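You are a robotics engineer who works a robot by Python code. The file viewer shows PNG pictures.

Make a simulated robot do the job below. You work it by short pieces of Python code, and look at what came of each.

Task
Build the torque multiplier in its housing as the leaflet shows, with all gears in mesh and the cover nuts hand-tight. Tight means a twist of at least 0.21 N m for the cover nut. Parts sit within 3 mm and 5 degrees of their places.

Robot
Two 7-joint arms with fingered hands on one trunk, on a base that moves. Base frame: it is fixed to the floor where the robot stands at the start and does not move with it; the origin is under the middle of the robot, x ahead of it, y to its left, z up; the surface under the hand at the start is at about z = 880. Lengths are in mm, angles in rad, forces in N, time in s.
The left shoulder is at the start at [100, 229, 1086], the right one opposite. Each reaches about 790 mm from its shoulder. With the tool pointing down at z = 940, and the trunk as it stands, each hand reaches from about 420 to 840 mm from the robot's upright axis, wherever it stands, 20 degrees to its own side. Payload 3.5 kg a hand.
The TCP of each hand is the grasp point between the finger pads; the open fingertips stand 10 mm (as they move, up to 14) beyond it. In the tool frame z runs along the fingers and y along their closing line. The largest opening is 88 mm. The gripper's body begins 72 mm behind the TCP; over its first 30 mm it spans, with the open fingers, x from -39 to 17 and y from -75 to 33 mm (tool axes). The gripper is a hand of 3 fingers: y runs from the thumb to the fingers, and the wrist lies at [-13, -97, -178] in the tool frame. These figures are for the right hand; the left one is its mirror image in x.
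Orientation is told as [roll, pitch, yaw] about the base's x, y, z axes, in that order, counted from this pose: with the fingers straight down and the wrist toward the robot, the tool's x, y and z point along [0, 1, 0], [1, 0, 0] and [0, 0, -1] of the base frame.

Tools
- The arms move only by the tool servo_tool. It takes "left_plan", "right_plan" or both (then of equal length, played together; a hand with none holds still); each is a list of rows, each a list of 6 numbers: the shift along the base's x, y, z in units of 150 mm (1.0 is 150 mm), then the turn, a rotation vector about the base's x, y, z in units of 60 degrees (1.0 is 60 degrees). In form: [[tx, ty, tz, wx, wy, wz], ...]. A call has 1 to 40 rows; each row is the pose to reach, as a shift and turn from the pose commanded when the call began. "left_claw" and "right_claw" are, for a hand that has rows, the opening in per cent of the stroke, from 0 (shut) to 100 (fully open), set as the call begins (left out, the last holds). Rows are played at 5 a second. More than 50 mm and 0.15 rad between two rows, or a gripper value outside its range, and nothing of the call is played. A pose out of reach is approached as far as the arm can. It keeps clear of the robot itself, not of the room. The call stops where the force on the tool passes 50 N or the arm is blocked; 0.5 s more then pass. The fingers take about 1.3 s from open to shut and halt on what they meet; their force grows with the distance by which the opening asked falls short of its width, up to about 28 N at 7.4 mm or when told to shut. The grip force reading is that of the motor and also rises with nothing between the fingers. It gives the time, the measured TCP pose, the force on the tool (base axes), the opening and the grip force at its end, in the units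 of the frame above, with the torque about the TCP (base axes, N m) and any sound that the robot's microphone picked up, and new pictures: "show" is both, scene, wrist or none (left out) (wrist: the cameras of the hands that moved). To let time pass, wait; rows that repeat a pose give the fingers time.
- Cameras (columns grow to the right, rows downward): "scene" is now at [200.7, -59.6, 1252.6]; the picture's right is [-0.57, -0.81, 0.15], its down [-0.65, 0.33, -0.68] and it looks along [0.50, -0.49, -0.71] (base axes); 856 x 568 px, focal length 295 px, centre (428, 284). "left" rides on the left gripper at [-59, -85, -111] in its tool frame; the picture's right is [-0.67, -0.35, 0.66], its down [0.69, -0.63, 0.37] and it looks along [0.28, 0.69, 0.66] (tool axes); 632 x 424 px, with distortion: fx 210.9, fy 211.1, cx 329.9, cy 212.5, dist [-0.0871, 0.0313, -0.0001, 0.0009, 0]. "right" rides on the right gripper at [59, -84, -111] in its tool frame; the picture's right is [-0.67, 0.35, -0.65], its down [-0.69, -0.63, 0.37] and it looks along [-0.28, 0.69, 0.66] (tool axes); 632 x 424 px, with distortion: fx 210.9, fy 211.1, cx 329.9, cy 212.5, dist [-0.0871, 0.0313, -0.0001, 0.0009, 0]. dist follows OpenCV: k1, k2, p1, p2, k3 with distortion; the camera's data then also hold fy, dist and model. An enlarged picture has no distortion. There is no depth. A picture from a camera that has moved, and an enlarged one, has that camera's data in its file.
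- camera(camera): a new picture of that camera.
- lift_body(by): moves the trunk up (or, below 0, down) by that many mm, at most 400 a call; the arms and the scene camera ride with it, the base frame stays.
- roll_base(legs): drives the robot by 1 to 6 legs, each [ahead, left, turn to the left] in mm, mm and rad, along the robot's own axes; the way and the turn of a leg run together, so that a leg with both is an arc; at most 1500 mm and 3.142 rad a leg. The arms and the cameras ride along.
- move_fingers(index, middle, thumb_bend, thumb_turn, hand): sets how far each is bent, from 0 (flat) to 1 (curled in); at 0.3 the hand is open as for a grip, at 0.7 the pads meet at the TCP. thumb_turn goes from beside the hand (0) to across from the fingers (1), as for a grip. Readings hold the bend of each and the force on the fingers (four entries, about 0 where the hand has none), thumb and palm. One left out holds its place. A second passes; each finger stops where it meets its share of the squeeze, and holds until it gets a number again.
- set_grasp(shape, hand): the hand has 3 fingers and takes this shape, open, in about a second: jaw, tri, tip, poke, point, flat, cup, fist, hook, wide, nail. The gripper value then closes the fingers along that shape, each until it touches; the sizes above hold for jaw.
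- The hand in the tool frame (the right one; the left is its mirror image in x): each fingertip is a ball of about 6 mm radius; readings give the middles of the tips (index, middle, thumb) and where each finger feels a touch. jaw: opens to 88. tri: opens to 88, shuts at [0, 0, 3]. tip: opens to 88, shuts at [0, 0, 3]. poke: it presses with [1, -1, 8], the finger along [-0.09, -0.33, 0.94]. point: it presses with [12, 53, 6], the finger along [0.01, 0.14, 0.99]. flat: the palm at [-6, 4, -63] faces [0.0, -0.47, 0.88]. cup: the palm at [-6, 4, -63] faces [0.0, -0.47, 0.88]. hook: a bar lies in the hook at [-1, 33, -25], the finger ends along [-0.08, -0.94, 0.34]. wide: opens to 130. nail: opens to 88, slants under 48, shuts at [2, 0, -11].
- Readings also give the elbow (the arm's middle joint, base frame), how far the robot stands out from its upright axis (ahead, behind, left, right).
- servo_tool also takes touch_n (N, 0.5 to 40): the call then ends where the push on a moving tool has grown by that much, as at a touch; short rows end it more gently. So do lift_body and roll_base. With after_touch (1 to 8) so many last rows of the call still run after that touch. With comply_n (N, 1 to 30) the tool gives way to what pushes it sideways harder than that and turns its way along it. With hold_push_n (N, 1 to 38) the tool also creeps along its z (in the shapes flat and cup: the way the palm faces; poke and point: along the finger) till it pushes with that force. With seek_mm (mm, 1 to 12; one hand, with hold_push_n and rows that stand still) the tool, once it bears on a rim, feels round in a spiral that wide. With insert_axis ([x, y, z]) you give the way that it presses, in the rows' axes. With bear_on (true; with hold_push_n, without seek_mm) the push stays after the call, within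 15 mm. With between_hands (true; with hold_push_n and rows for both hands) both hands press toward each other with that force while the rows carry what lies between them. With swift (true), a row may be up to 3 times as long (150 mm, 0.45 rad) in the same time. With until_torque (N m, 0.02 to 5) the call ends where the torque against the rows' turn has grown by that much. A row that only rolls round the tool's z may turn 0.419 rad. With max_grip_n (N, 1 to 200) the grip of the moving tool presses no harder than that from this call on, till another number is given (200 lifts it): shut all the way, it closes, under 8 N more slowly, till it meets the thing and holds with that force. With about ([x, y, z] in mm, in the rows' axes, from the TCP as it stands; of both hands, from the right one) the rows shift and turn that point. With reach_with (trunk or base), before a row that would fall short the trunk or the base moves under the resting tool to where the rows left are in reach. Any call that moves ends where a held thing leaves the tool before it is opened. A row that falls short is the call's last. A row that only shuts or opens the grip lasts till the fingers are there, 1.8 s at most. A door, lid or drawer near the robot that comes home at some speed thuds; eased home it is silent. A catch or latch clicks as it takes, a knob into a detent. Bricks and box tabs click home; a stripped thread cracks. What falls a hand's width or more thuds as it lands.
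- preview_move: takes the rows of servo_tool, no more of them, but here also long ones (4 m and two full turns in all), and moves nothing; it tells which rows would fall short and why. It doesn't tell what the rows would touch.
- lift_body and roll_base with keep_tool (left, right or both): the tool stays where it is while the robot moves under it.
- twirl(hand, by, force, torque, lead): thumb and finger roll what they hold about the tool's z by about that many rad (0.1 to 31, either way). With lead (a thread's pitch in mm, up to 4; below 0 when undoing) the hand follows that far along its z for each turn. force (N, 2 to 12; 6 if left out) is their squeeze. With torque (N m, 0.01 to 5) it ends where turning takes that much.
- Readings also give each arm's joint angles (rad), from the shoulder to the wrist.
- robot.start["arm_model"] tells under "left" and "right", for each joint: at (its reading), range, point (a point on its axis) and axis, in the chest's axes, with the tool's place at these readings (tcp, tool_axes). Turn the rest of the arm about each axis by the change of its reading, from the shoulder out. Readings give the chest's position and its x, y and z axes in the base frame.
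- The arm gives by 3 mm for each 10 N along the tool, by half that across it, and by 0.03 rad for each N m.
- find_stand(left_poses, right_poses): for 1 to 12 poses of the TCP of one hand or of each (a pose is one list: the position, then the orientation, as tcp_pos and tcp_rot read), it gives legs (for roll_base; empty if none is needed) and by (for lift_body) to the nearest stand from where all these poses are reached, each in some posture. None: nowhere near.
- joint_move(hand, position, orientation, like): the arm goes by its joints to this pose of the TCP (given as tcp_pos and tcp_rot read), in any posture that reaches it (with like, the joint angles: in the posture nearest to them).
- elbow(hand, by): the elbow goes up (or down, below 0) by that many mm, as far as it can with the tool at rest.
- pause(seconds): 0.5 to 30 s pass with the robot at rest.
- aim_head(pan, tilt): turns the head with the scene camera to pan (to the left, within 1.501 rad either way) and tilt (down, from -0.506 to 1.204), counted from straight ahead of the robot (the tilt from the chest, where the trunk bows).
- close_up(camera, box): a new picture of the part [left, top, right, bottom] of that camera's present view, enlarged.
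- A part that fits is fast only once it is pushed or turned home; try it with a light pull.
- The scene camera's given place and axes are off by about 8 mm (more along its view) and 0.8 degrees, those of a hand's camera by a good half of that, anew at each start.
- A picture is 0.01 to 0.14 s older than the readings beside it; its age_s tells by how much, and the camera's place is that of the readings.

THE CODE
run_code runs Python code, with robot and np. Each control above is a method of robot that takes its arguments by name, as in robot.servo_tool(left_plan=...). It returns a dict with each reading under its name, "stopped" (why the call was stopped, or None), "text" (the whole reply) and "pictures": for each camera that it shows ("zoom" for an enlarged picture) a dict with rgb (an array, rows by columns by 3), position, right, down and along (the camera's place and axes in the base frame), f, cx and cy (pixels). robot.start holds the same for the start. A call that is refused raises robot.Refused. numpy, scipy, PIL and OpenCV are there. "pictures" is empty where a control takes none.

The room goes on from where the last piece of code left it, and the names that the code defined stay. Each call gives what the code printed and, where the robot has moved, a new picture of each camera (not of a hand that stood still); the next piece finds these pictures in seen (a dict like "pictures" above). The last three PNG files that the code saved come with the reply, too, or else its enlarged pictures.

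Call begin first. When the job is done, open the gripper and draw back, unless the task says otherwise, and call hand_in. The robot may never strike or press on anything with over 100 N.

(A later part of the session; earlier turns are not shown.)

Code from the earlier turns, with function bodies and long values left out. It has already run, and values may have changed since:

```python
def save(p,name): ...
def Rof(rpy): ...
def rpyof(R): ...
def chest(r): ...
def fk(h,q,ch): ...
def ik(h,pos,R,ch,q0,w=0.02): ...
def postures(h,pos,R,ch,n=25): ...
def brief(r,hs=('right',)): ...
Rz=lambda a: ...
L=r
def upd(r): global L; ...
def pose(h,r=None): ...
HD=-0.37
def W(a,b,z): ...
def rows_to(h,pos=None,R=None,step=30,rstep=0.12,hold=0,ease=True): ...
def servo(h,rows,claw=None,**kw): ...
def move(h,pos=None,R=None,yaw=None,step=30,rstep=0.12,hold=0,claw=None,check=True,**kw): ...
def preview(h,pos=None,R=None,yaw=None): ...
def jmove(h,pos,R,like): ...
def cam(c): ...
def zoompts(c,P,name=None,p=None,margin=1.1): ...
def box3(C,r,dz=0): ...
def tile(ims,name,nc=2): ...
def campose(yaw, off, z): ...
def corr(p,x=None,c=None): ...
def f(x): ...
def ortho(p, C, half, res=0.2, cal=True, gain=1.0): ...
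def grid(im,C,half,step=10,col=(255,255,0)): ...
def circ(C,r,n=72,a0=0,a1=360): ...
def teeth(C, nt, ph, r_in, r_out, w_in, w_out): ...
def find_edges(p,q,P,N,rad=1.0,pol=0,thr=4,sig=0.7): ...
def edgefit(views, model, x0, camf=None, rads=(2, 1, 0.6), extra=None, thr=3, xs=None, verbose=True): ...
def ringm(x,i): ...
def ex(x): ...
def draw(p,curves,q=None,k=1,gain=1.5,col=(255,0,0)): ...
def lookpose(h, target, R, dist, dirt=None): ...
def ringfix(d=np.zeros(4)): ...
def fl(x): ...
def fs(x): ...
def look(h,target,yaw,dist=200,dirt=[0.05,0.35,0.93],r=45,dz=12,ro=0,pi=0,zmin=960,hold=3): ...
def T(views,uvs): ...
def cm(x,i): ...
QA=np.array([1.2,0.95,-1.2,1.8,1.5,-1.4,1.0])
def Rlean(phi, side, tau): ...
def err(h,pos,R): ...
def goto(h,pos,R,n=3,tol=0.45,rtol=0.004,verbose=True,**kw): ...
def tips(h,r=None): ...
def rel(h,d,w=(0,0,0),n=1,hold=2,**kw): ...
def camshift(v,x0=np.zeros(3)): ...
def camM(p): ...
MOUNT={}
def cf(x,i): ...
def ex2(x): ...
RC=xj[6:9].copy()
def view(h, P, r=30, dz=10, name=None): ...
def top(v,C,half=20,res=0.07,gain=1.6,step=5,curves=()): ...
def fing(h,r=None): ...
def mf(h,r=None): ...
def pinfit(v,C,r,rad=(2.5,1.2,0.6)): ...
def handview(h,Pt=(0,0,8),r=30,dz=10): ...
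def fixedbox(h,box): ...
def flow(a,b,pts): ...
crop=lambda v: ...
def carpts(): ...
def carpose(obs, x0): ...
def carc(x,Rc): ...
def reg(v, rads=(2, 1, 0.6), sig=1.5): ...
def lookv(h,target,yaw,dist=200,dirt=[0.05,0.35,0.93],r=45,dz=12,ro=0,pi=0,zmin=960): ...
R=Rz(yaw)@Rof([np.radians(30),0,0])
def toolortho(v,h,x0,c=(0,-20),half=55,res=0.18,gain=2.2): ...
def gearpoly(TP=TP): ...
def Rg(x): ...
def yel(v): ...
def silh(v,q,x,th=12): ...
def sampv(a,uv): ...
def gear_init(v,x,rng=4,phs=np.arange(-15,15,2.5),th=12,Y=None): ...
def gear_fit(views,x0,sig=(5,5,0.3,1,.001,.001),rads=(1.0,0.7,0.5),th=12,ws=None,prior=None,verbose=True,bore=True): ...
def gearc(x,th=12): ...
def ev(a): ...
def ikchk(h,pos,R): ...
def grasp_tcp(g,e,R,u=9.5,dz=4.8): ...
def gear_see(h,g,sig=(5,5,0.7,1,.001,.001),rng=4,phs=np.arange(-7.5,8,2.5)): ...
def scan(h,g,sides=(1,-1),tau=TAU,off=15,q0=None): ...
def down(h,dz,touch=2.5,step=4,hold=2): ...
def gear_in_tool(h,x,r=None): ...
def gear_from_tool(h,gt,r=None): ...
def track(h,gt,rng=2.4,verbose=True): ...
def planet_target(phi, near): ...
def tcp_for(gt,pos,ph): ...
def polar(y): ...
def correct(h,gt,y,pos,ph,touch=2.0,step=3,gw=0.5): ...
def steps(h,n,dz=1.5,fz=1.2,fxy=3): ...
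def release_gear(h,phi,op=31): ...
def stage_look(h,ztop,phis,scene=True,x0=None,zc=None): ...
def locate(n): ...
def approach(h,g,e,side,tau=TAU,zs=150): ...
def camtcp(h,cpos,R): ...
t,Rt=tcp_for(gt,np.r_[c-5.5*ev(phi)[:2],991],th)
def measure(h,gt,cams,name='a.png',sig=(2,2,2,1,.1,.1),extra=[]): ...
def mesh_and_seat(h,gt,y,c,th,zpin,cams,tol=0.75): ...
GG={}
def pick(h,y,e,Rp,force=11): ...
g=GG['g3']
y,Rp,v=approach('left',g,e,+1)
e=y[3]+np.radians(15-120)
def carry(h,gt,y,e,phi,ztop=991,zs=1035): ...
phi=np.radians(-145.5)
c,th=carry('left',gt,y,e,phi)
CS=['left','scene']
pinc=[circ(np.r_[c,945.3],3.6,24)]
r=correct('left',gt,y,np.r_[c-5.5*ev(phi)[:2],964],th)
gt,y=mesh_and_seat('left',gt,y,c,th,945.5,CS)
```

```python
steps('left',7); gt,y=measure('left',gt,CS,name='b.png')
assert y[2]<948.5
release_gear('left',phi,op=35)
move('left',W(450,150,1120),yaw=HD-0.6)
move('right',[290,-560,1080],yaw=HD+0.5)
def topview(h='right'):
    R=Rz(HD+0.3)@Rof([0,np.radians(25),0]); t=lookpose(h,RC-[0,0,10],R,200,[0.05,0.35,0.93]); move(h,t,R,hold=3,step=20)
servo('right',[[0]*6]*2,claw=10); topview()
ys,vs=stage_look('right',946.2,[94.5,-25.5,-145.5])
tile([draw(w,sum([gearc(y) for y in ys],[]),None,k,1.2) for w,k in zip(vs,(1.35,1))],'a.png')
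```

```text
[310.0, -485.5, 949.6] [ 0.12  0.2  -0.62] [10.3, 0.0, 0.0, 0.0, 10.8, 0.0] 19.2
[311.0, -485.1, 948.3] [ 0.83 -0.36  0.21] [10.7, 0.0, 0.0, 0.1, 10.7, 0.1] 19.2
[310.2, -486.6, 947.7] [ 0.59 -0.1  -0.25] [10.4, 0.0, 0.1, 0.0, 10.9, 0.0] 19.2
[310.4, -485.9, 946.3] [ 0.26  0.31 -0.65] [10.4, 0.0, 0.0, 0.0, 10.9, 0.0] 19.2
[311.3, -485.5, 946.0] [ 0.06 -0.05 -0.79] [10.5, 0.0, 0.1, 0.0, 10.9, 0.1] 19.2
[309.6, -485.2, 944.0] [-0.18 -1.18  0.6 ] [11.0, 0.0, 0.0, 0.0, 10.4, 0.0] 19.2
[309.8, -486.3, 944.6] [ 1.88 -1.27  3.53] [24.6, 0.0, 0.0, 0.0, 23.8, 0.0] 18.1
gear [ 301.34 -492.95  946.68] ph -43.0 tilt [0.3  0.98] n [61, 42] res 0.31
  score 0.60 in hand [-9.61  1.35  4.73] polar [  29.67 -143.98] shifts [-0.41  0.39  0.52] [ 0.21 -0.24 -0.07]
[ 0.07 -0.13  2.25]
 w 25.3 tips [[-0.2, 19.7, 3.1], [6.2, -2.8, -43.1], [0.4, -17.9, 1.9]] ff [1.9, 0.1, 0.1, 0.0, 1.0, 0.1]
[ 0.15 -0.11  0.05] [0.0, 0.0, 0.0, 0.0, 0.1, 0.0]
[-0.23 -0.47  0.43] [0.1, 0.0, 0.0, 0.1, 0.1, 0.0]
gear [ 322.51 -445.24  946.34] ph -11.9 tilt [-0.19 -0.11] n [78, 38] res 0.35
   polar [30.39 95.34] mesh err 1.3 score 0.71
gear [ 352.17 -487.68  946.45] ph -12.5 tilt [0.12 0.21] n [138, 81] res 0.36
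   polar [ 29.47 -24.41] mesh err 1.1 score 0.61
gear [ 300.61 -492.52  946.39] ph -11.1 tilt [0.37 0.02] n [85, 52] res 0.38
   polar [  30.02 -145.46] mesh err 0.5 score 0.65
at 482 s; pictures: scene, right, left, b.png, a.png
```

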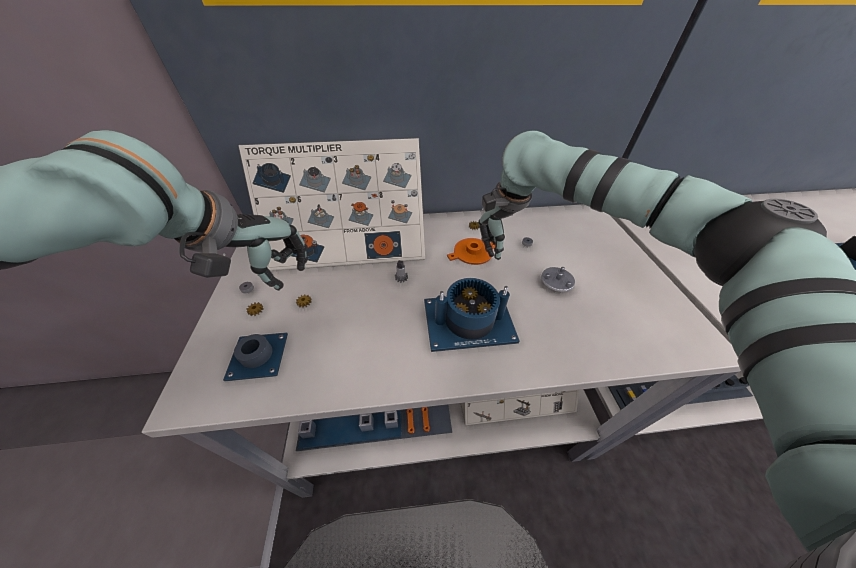

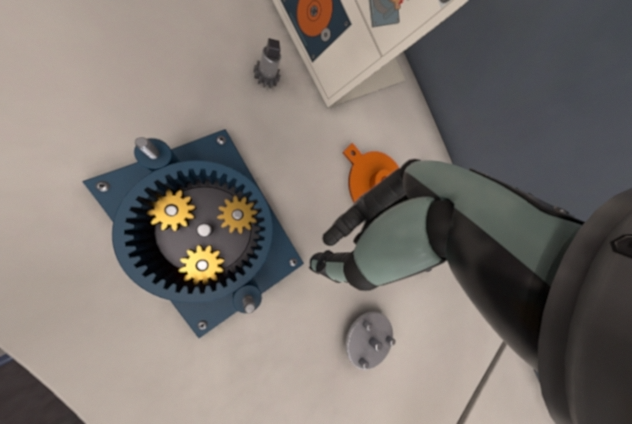

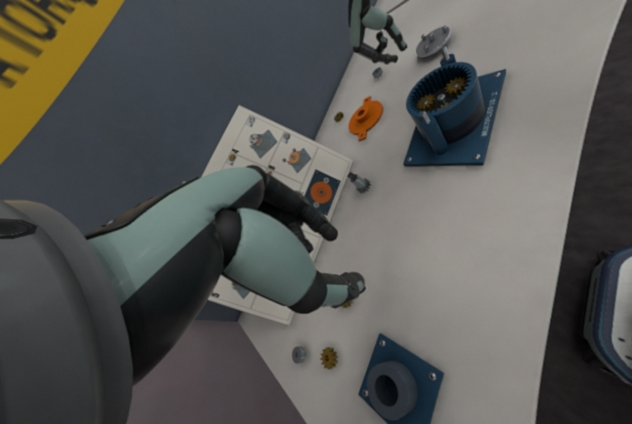

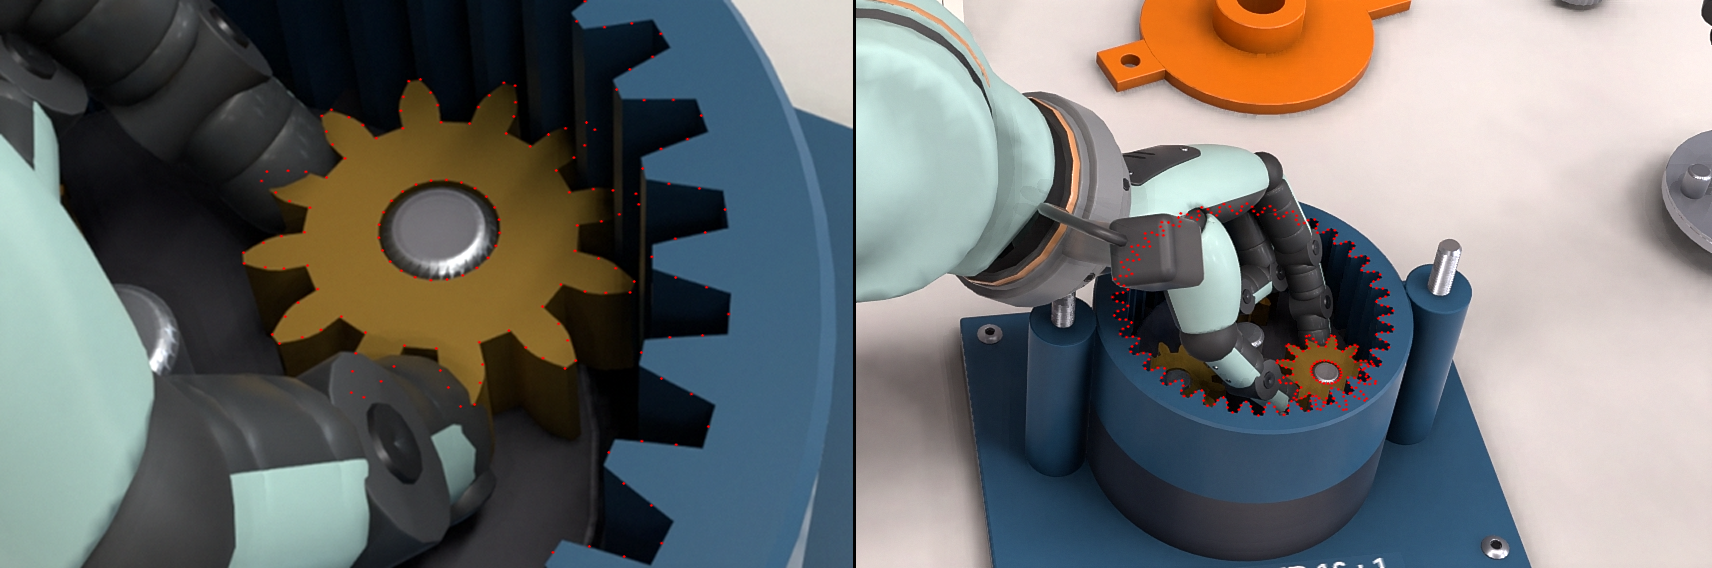

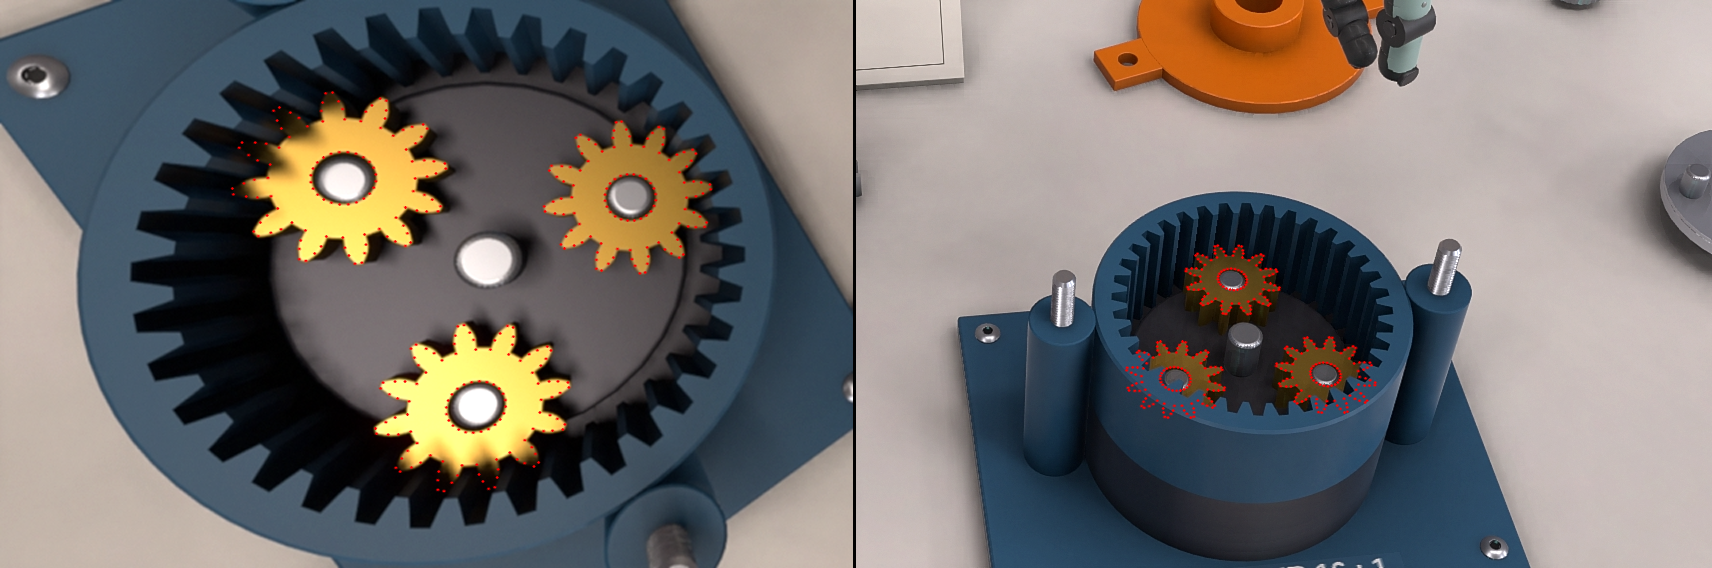

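```python
ST1=ys
C2c=np.array([321.4,-734.4,905.])
move('right',[330,-680,1080],yaw=HD+0.3)
C2=[lookv('right',C2c,HD+0.3,190,r=45,dz=14,pi=np.radians(15),zmin=970),lookv('right',C2c,HD+1.1,200,r=45,dz=14,zmin=970)]
C2.append(view('scene',C2c,45,14))
# low view: hand leans so that the camera is low
R=Rlean(np.radians(-10),+1,np.radians(40)); t=np.array([270,-745,935.]); print(t+R@MOUNT['right'][0]); ikchk('right',t,R)
move('right',t+[0,0,70],R,step=20); down('right',70)
C2.append(view('right',C2c-[0,0,15],42,10))
tile(C2,'a.png')
```

```text
Traceback (most recent call last):
  File "code77", line 5, in <module>
    C2=[lookv('right',C2c,HD+0.3,190,r=45,dz=14,pi=np.radians(15),zmin=970),lookv('right',C2c,HD+1.1,200,r=45,dz=14,zmin=970)]
        ~~~~~^^^^^^^^^^^^^^^^^^^^^^^^^^^^^^^^^^^^^^^^^^^^^^^^^^^^^^^^^^^^^^
  File "code45", line 7, in lookv
    R=Rz(yaw)@Rof([ro,pi,0]); t=lookpose(h,target,R,dist,dirt); assert t[2]>zmin,t
                                                                       ^^^^^^^^^
AssertionError: [ 350.34 -805.15  964.89]
at 484 s; pictures: scene, right
```

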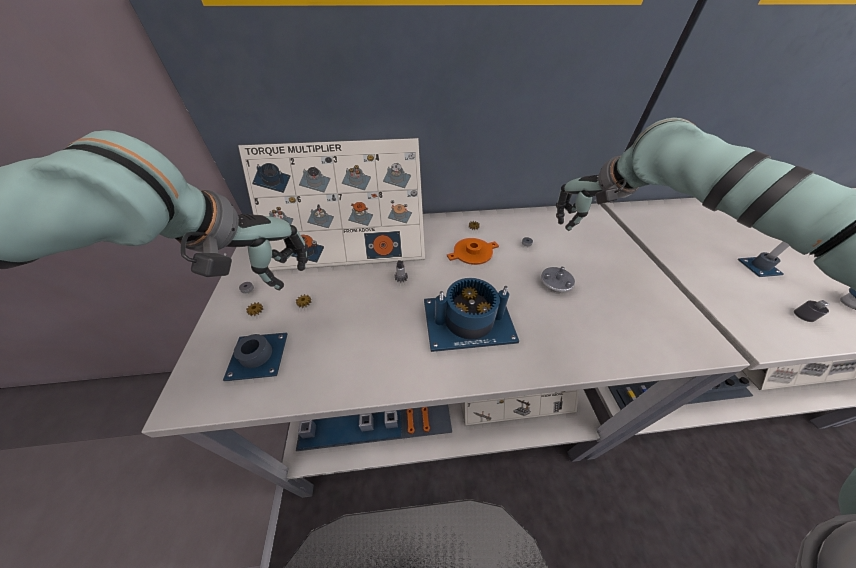

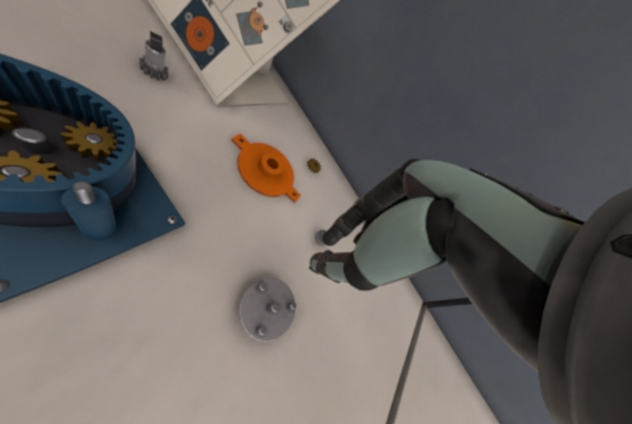

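```python
C2=[lookv('right',C2c,HD+0.3,200,r=45,dz=14,pi=np.radians(15),zmin=955),lookv('right',C2c,HD+1.1,210,r=45,dz=14,zmin=955)]
C2.append(view('scene',C2c,45,14))
tile(C2,'a.png')
```

```text
at 487 s; pictures: scene, right, a.png
```

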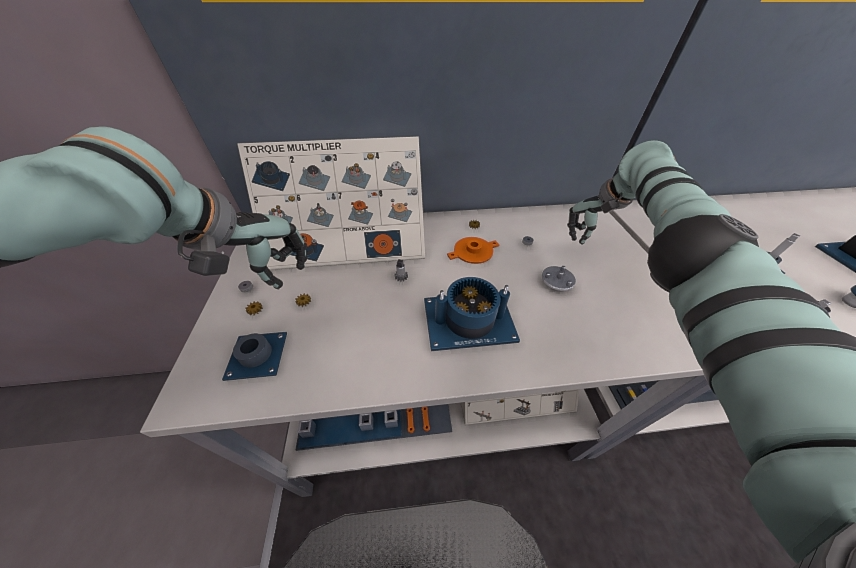

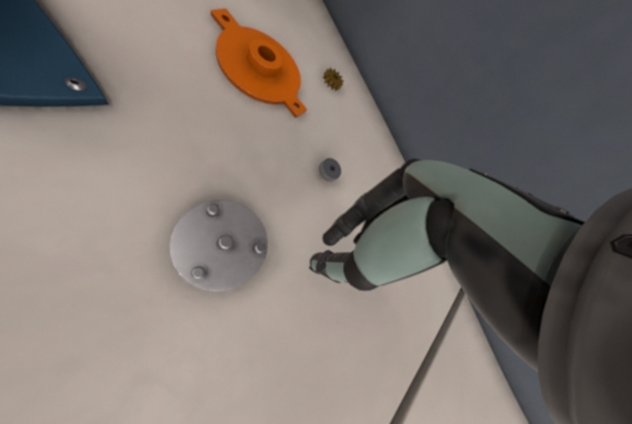

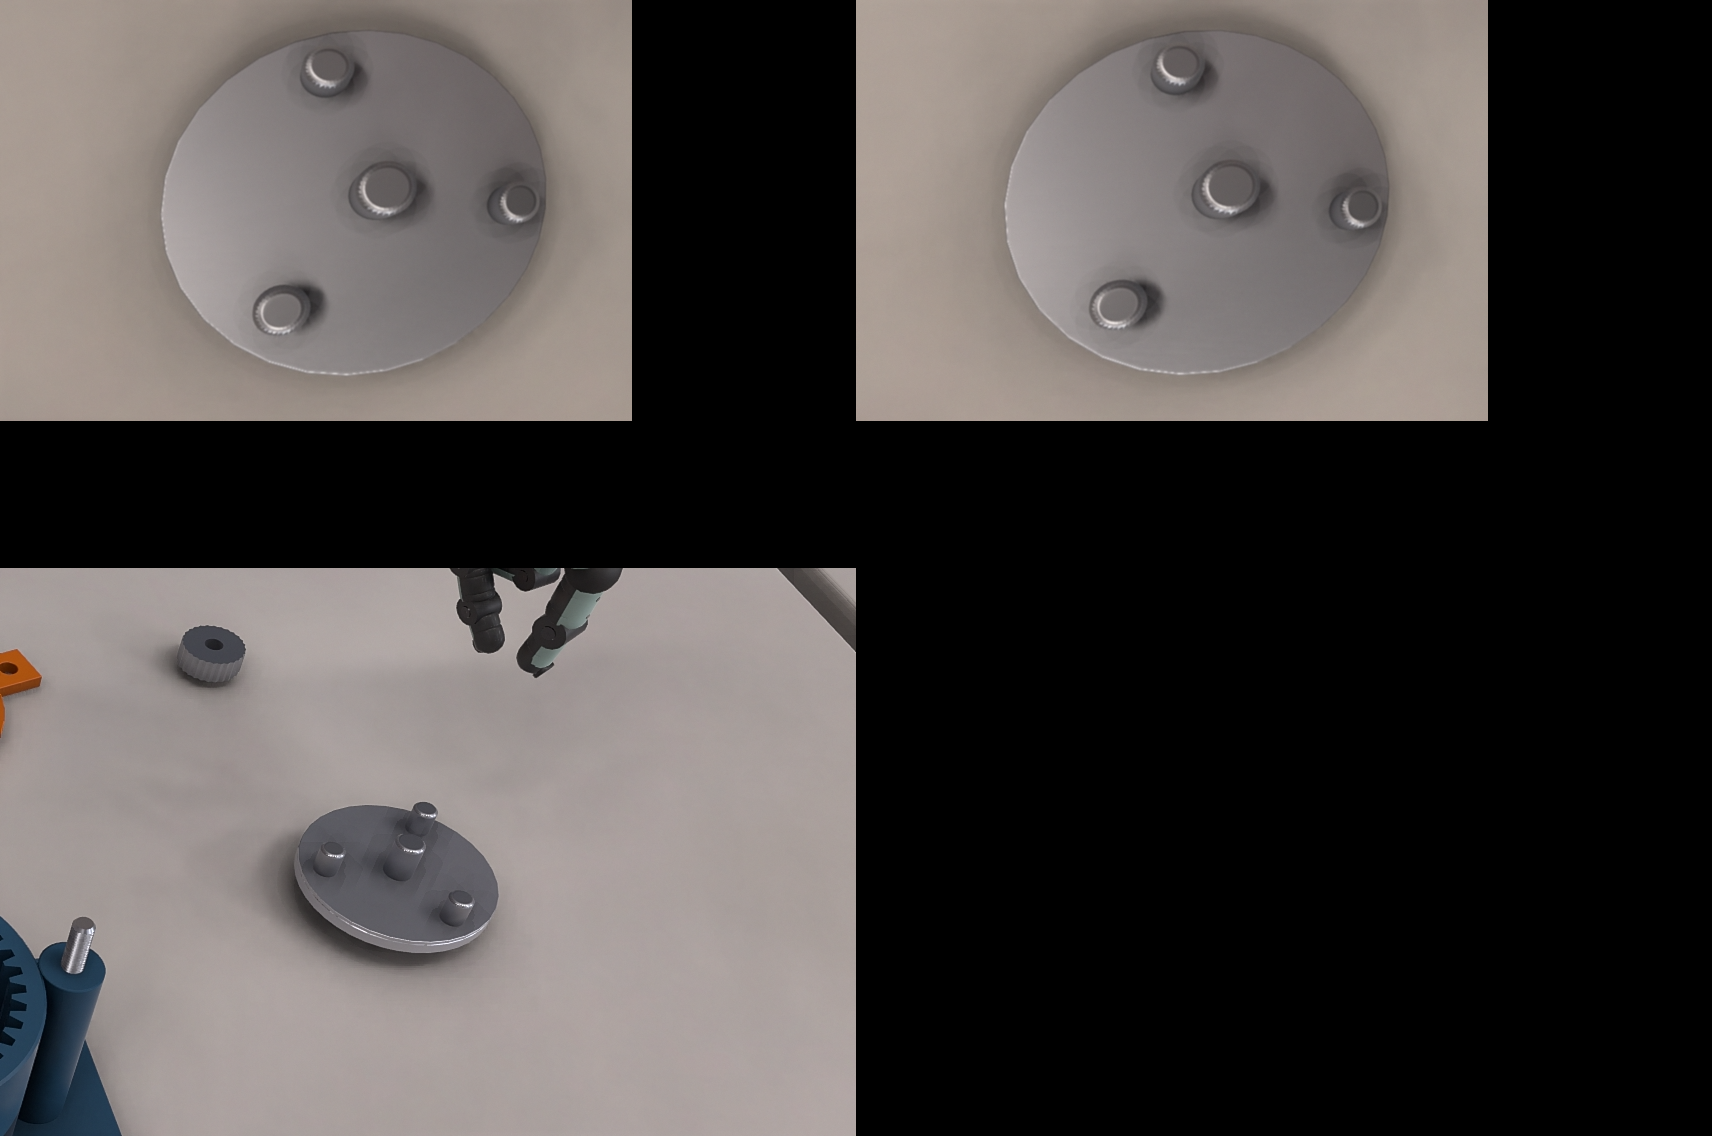

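```python
print(L['text'][-900:]); print(L['right_tcp_pos'],L['right_tcp_rot'])
x,Rc=carpose([(C2[0],'O',(387,187),1),(C2[0],'A',(520,200),1),(C2[0],'C',(328,66),1),(C2[0],'B',(282,308),1),(C2[2],'O',(410,274),1),(C2[2],'A',(425,241),1),(C2[2],'C',(333,280),1),(C2[2],'B',(461,330),1)],np.r_[C2c[:2],900,0,0,-0.7])
CAR2=x.copy()
for yw in range(-90,100,30):
    a_=x[5]+np.radians(yw); q,e_,m=ik('right',x[:3]+[0,0,11],Rof([0,np.radians(-7),a_]),chest(L),QA,w=0.1); print(round(np.degrees(a_)),q,round(e_,2),round(m,2))
```

```text
21, -0.014]
right_force: [-0.2, -0.1, 0.3]
right_moment: [0.02, 0.01, 0.03]
right_gripper_width: 8.8
right_gripper_force: 0.1
right_shape: tip
right_bend: [0.65, 0.93, 0.66, 1.0]
right_finger forces: [0.0, 0.1, 0.0, 0.1, 0.0, 0.0]
right_fingertips: [[-0.1, 9.7, 2.5], [-7.5, -4.2, -40.2], [-0.4, -10.6, 1.8]]
right_joint angles: [1.393, 0.728, -0.922, 0.122, 1.988, -1.41, -0.368]
right_elbow: [92.4, -591.3, 1210.2]
right hand out of reach, approached as far as the arm can: row 1 (row 1: the arm is stretched; short by 3.0 mm and 0.052 rad)
right joints allow a turn about the tool's z of: [0.0, 0.0]
trunk travel left (down, up): [-291.0, 163.0]
robot x, y, heading: [-91.7, -150.2, -0.368]
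stands out: [697.0, 257.0, 533.0, 522.0]
chest position: [-93.6, -145.7, 1215.4]
chest axes: [[0.9281, -0.3646, -0.0752], [0.3656, 0.9308, 0.0002], [0.0699, -0.0277, 0.9972]]
head pan, tilt: [-0.099, 0.749]
[350.9, -788.7, 984.3] [0.003, 0.221, -0.014]
pos [ 324.83 -737.63  900.02] tilt [ 0.39 -0.27] yaw -59.1 res [ 0.6 -0.7  0.2  0.   0.5 -2.  -0.2  1.7  0.7  0.1 -0.1  0.1 -0.4  1.3  0.5  0.8]
-149 [ 1.29  0.32  0.27  0.2   0.15 -2.15  2.84] 3.0 0.16
-119 [ 1.16  0.07  0.87  0.65 -0.74 -1.81  2.03] 0.0 0.47
-89 [ 0.79  0.22  0.21  1.17  0.01 -1.84  1.62] 0.01 0.62
-59 [ 0.64  0.67 -0.27  1.39  0.63 -1.59  1.42] 0.0 1.07
-29 [ 0.68  1.02 -0.61  1.4   1.01 -1.01  0.91] 0.0 1.11
1 [ 0.62  0.73 -0.03  1.17  1.39 -1.27 -0.16] 0.0 1.13
31 [ 0.9   0.61  0.32  0.64  1.52 -1.75 -0.81] 0.0 0.6
at 487 s; pictures: none, as the robot has not moved
```

```python
_servo=servo
def servo(h,rows,claw=None,**kw):
    r=_servo(h,rows,claw,**kw)
    if 'out of reach' in r['text']: print('!!',[l for l in r['text'].split('\n') if 'out of reach' in l]); raise RuntimeError('reach')
    return r
O2=CAR2[:3]+[0,0,17]; R2=Rz(CAR2[5]+np.radians(30))@Rof([0,np.radians(-6),0])
move('right',[320,-740,1000],R2,step=15,claw=26)
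t=O2-R2@[0,0,2.5]; t[2]=O2[2]+15
move('right',t+[0,0,35],R2,step=10,hold=1); r=down('right',35); brief(r); fing('right')
v=view('right',O2,35); 
tile([top(v,O2,12,0.04,step=2,gain=1.2,curves=[circ(O2,5,24)]),draw(v,carc(CAR2,Rz(CAR2[5]))+[tips('right')],None,1.4,1.2)],'a.png')
```

```text
!! ['right hand out of reach, approached as far as the arm can: row 1 (row 1: joint 4 at its end (1 is at the shoulder); short by 11.0 mm and 0.105 rad)']
Traceback (most recent call last):
  File "code80", line 8, in <module>
    move('right',[320,-740,1000],R2,step=15,claw=26)
    ~~~~^^^^^^^^^^^^^^^^^^^^^^^^^^^^^^^^^^^^^^^^^^^^
  File "code9", line 24, in move
    r=servo(h,rows,claw,**kw)
  File "code80", line 5, in servo
    if 'out of reach' in r['text']: print('!!',[l for l in r['text'].split('\n') if 'out of reach' in l]); raise RuntimeError('reach')
                                                                                                           ^^^^^^^^^^^^^^^^^^^^^^^^^^^
RuntimeError: reach
at 489 s; pictures: scene, right
```

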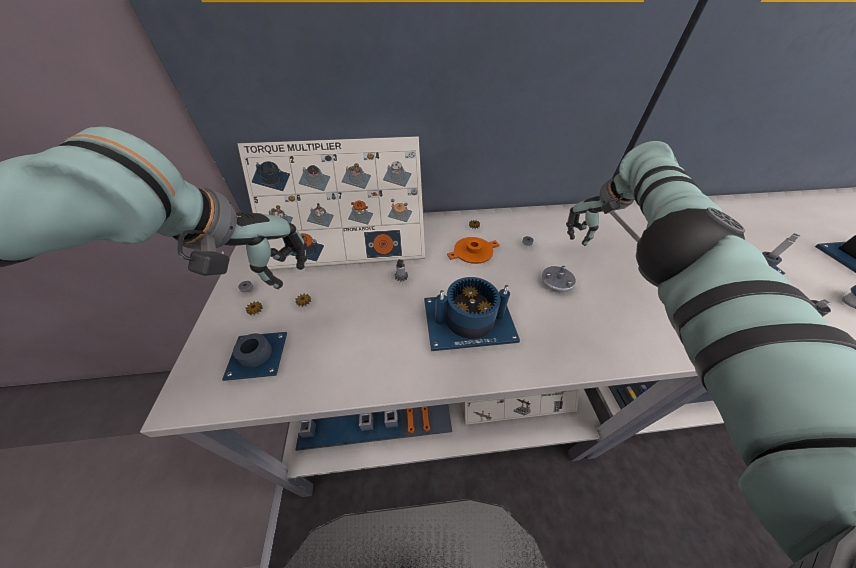

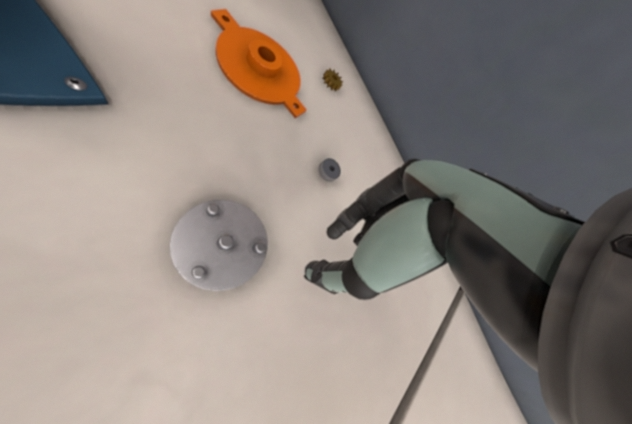

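```python
print(L['right_joint angles'],L['right_tcp_pos'])
Pj=fk('right',L['right_joint angles'],chest(L))[2]; d=Pj[1]-Pj[5]; d/=np.linalg.norm(d); print(d)
rows=[list(map(float,np.r_[d*s_/150,0,0,0])) for s_ in (0.5,1,2,3,5,8,12,17,23,30,40,50)]
pv=robot.preview_move(right_plan=rows)['text']; print(pv[:300])
if pv.startswith('every'): r=servo('right',rows)
else:
    q=np.array([0.9,1.0,-0.8,1.45,1.3,-1.0,0.9]); r=jmove('right',[320,-740,1040],R2,q)
brief(r); print(r['right_joint angles'])
```

```text
[1.428, 0.686, -0.915, 0.009, 1.991, -1.401, -0.438] [349.2, -788.5, 983.7]
[-0.71  0.7   0.08]
right hand would fall short: row 2, 3, 4, 5, 6, 7, 8, 9, 10, 11, 12 (row 2: joint 4 at its end (1 is at the shoulder); short by 3.0 mm and 0.0 rad; another posture of the arm reaches the last pose; with reach_with the robot looks for a place from which the rows are in reach)
right fingertips at the 
t=491 stopped=None 
 right pos [320.4, -740.1, 1039.6] rot [0.004, -0.102, -0.509] F [0.0, 0.0, 0.8] M [-0.02, 0.01, 0.04] w 22.4 gf 0.0
[0.939, 1.274, -0.74, 1.546, 1.354, -1.203, 1.007]
at 491 s; pictures: scene, right
```

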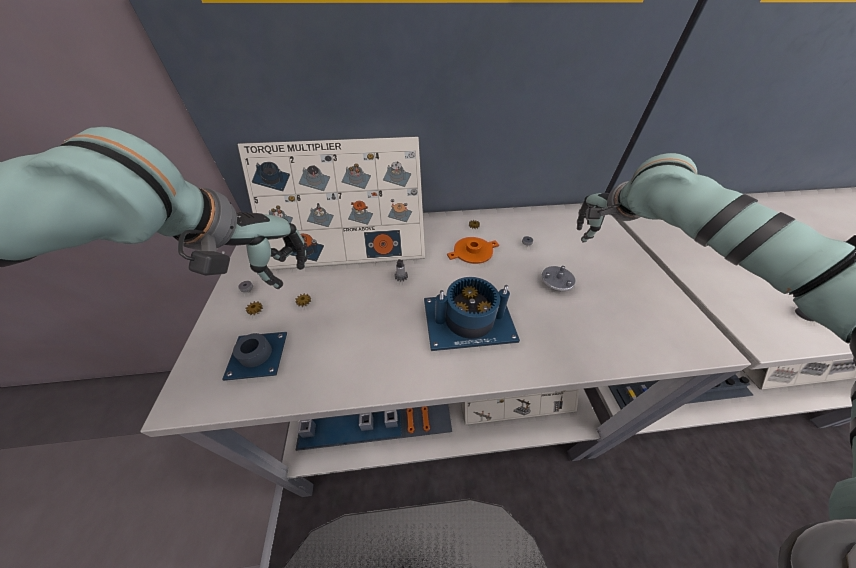

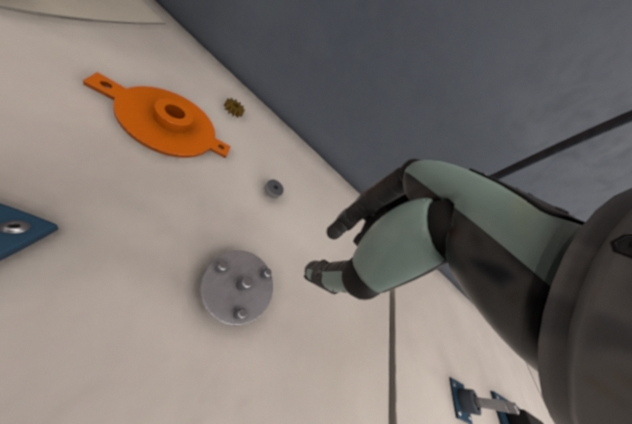

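```python
def move(h,pos=None,R=None,yaw=None,step=30,rstep=0.12,hold=0,claw=None,check=True,**kw):
    if yaw is not None: R=Rof([0,0,yaw])
    rows=rows_to(h,pos,R,step,rstep,hold)
    assert len(rows)<=40,len(rows)
    pv=robot.preview_move(**{h+'_plan':rows})['text']; assert pv.startswith('every'),pv[:400]
    r=servo(h,rows,claw,**kw)
    if check and r['stopped']: brief(r,(h,)); raise RuntimeError('stopped: %s'%r['stopped'])
    return r
t=O2-R2@[0,0,2.5]; t[2]=O2[2]+15
move('right',t+[0,0,35],R2,step=12,hold=1); r=down('right',35); brief(r); fing('right')
v=view('right',O2,35); 
tile([top(v,O2,12,0.04,step=2,gain=1.2,curves=[circ(O2,5,24)]),draw(v,carc(CAR2,Rz(CAR2[5]))+[tips('right')],None,1.4,1.2)],'a.png')
```

```text
t=496 stopped=None 
 right pos [324.7, -738.5, 934.0] rot [-0.004, -0.111, -0.507] F [-0.7, 0.2, -0.5] M [-0.01, -0.02, -0.04] w 22.4 gf 0.0 right joints allow a turn about the tool's z of: [1.92, -1.396]
 w 22.4 tips [[0.0, 16.9, 2.9], [-7.5, -4.2, -40.2], [0.7, -18.4, 1.8]] ff [0.1, 0.0, 0.0, 0.0, 0.0, 0.0]
at 496 s; pictures: scene, right, a.png
```

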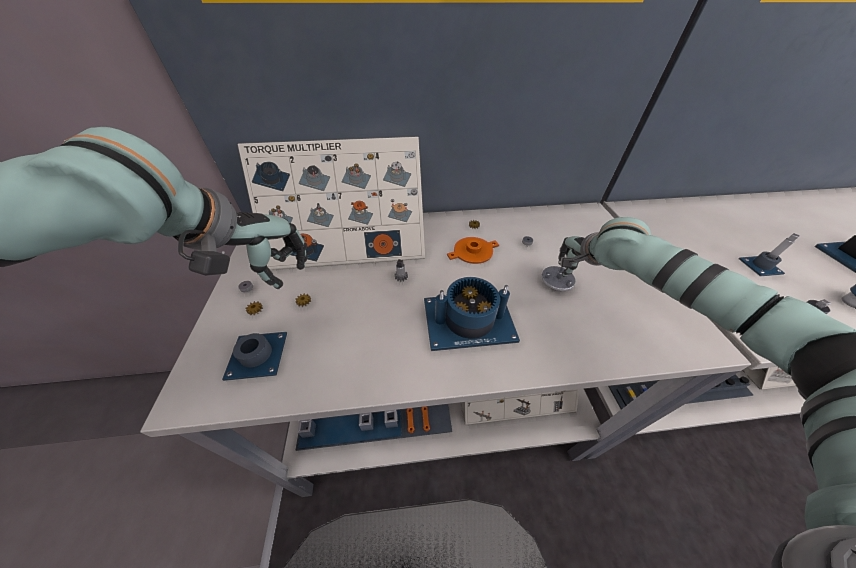

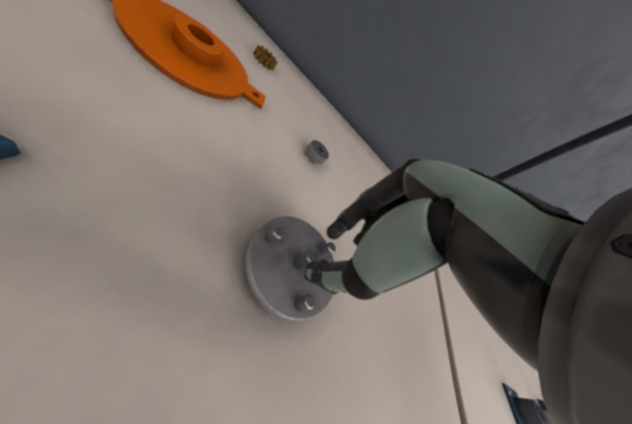

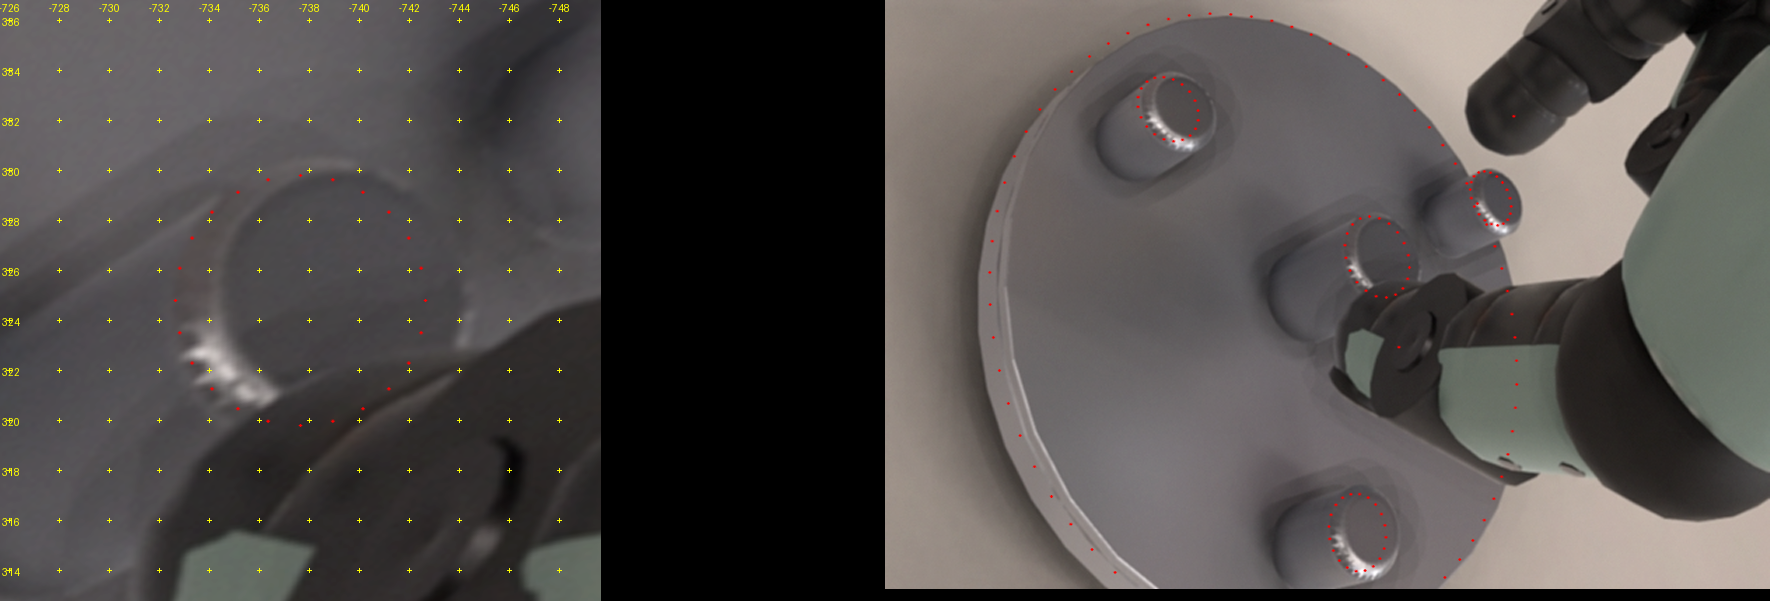

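```python
k=1.4
x,Rc=carpose([(v,'O',(500/k,257/k),1),(v,'A',(612/k,198/k),1),(v,'C',(295/k,107/k),1),(v,'B',(483/k,528/k),1)],CAR2)
d=(x[:3]+Rc@[0,0,8])-(pose('right')[0]+R2@[0,0,2.5]); print(d)
r=rel('right',(d[0]*0.5,d[1]*0.5,-8),n=2,touch_n=2.5); r=down('right',20,touch=1.5,step=2); brief(r)
r=rel('right',(0,0,1.0))
v=view('right',O2,35); p=pose('right')[0]; zt=p[2]-10.8+17; print(p)
tile([top(v,[p[0],p[1],zt],12,0.04,step=2,gain=1.4,curves=[circ(np.r_[(p+R2@[0,0,2.5])[:2],zt],5,24)]),draw(v,[tips('right')],None,1.4,1.2)],'a.png')
```

```text
pos [ 325.23 -738.91  899.97] tilt [0.39 0.1 ] yaw -59.2 res [ 1.  -1.2 -0.3  0.2 -0.1  0.7 -0.6  0.3]
[  0.32  -0.34 -23.55]
t=499 stopped=stopped in row 8 (right hand): the force on the tool changed by as much as was asked; the commanded pose now lies on the row's line, as far along as the tool got 
 right pos [323.5, -737.8, 910.6] rot [-0.004, -0.109, -0.507] F [-0.2, -0.5, 0.1] M [-0.01, -0.03, 0.0] w 22.5 gf 0.0 right joints allow a turn about the tool's z of: [1.92, -1.396] stopped in row 8 (right hand): the force on the tool changed by as much as was asked; the commanded pose now lies on the row's line, as far along as the tool got
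[ 323.4 -737.8  910.6]
at 499 s; pictures: scene, right, a.png
```

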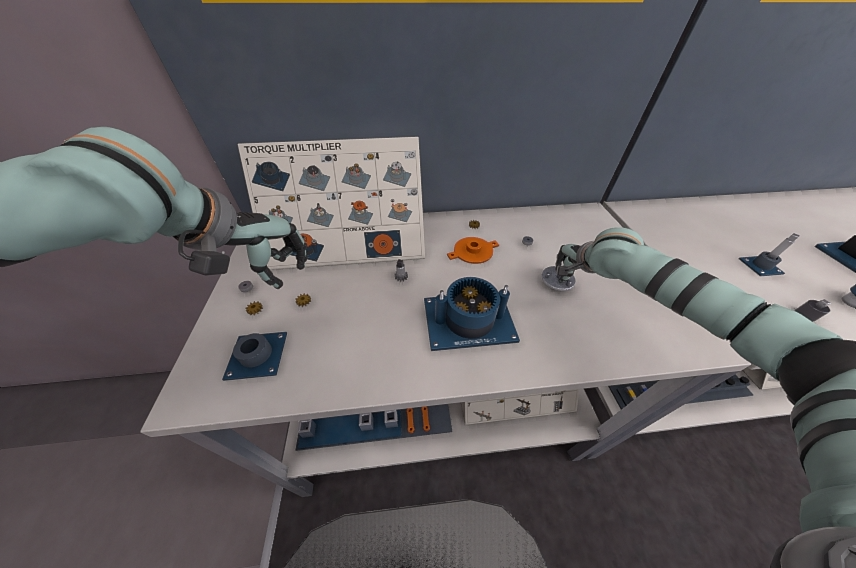

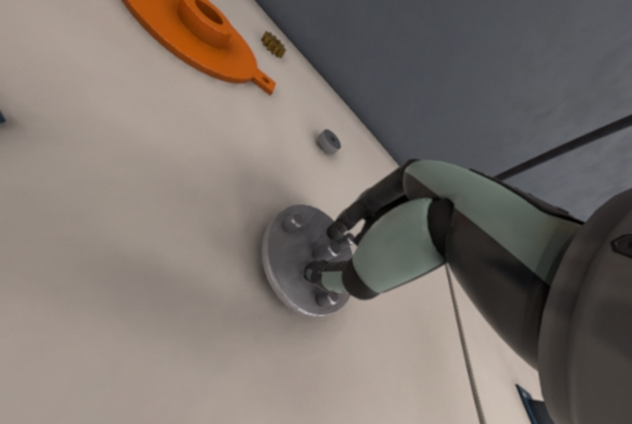

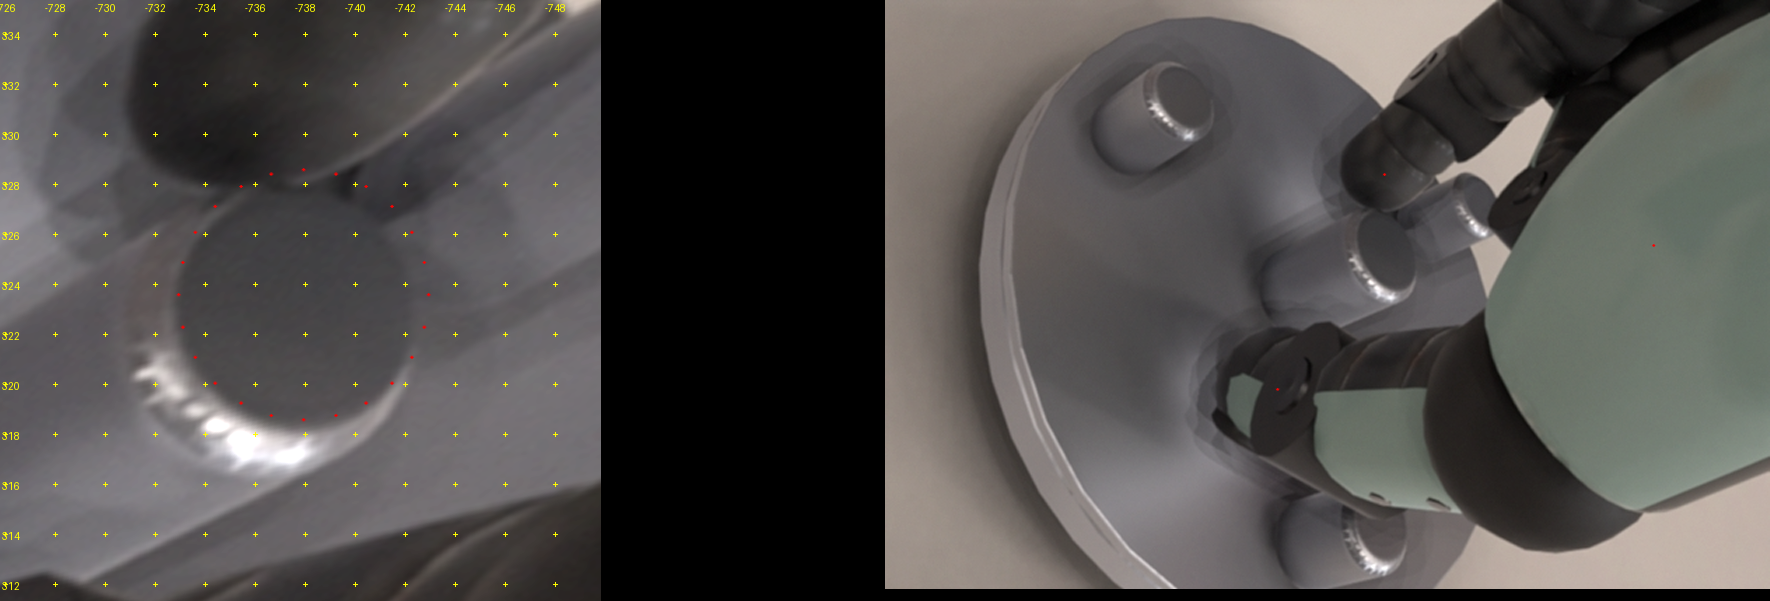

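```python
r=servo('right',[[0]*6]*7,claw=0,max_grip_n=13); fing('right'); print(r['right_gripper_force'])
BR_=[235,195,395,302]
r=rel('right',(0,0,6),n=3,hold=3); print(mf('right')); fing('right')
a=fixedbox('right',BR_)
for i in range(2):
    upd(robot.pause(seconds=3)); print(mf('right')); fing('right')
b=fixedbox('right',BR_)
tile([a,b],'a.png')
```

```text
w 0.1 tips [[1.0, 4.4, 4.3], [-7.4, -4.1, -39.9], [-1.4, -6.8, 3.4]] ff [0.0, 0.1, 0.0, 0.1, 0.0, 0.0]
6.0
[0.06 0.1  0.08]
 w 0.1 tips [[2.7, -5.1, -0.2], [-6.9, -3.1, -44.2], [-4.9, 2.6, -0.3]] ff [0.0, 0.0, 0.0, 0.0, 0.0, 0.0]
[ 0.01  0.35 -0.07]
 w 0.1 tips [[2.0, -3.0, 0.7], [-7.9, -2.9, -39.7], [-5.6, 0.3, 0.8]] ff [0.0, 0.1, 0.0, 0.0, 0.1, 0.0]
[ 0.08  0.05 -0.04]
 w 0.1 tips [[2.7, -1.2, 2.1], [-7.9, -2.9, -39.7], [-5.6, 0.3, 0.8]] ff [0.0, 0.0, 0.0, 0.0, 0.0, 0.0]
at 510 s; pictures: scene, right, a.png
```

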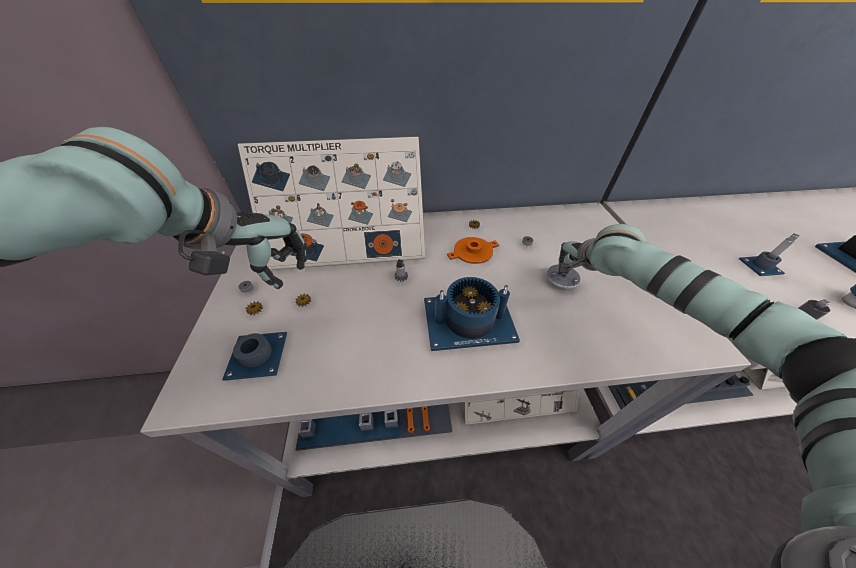

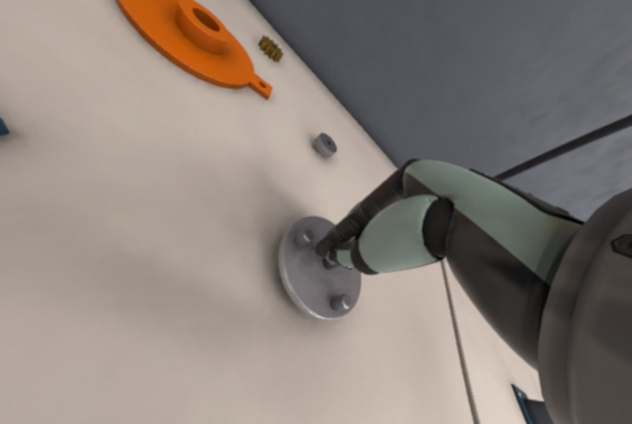

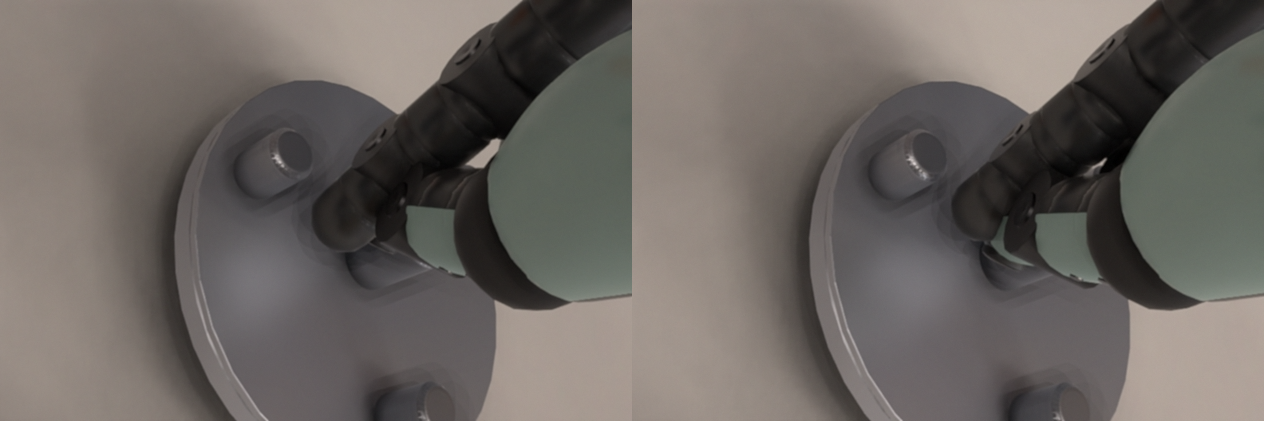

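```python
r=rel('right',(0,0,22),n=5); r=servo('right',[[0]*6]*5,claw=26); fing('right')
v=view('right',O2+[-5,-10,-6],40); save(draw(v,carc(CAR2,Rz(CAR2[5]))+[tips('right')],None,1.4,1.2),'a.png')
```

```text
w 20.9 tips [[-0.1, 17.1, 3.8], [-7.9, -2.9, -39.7], [-0.1, -17.7, 4.0]] ff [0.0, 0.0, 0.1, 0.1, 0.1, 0.0]
at 516 s; pictures: scene, right, a.png
```

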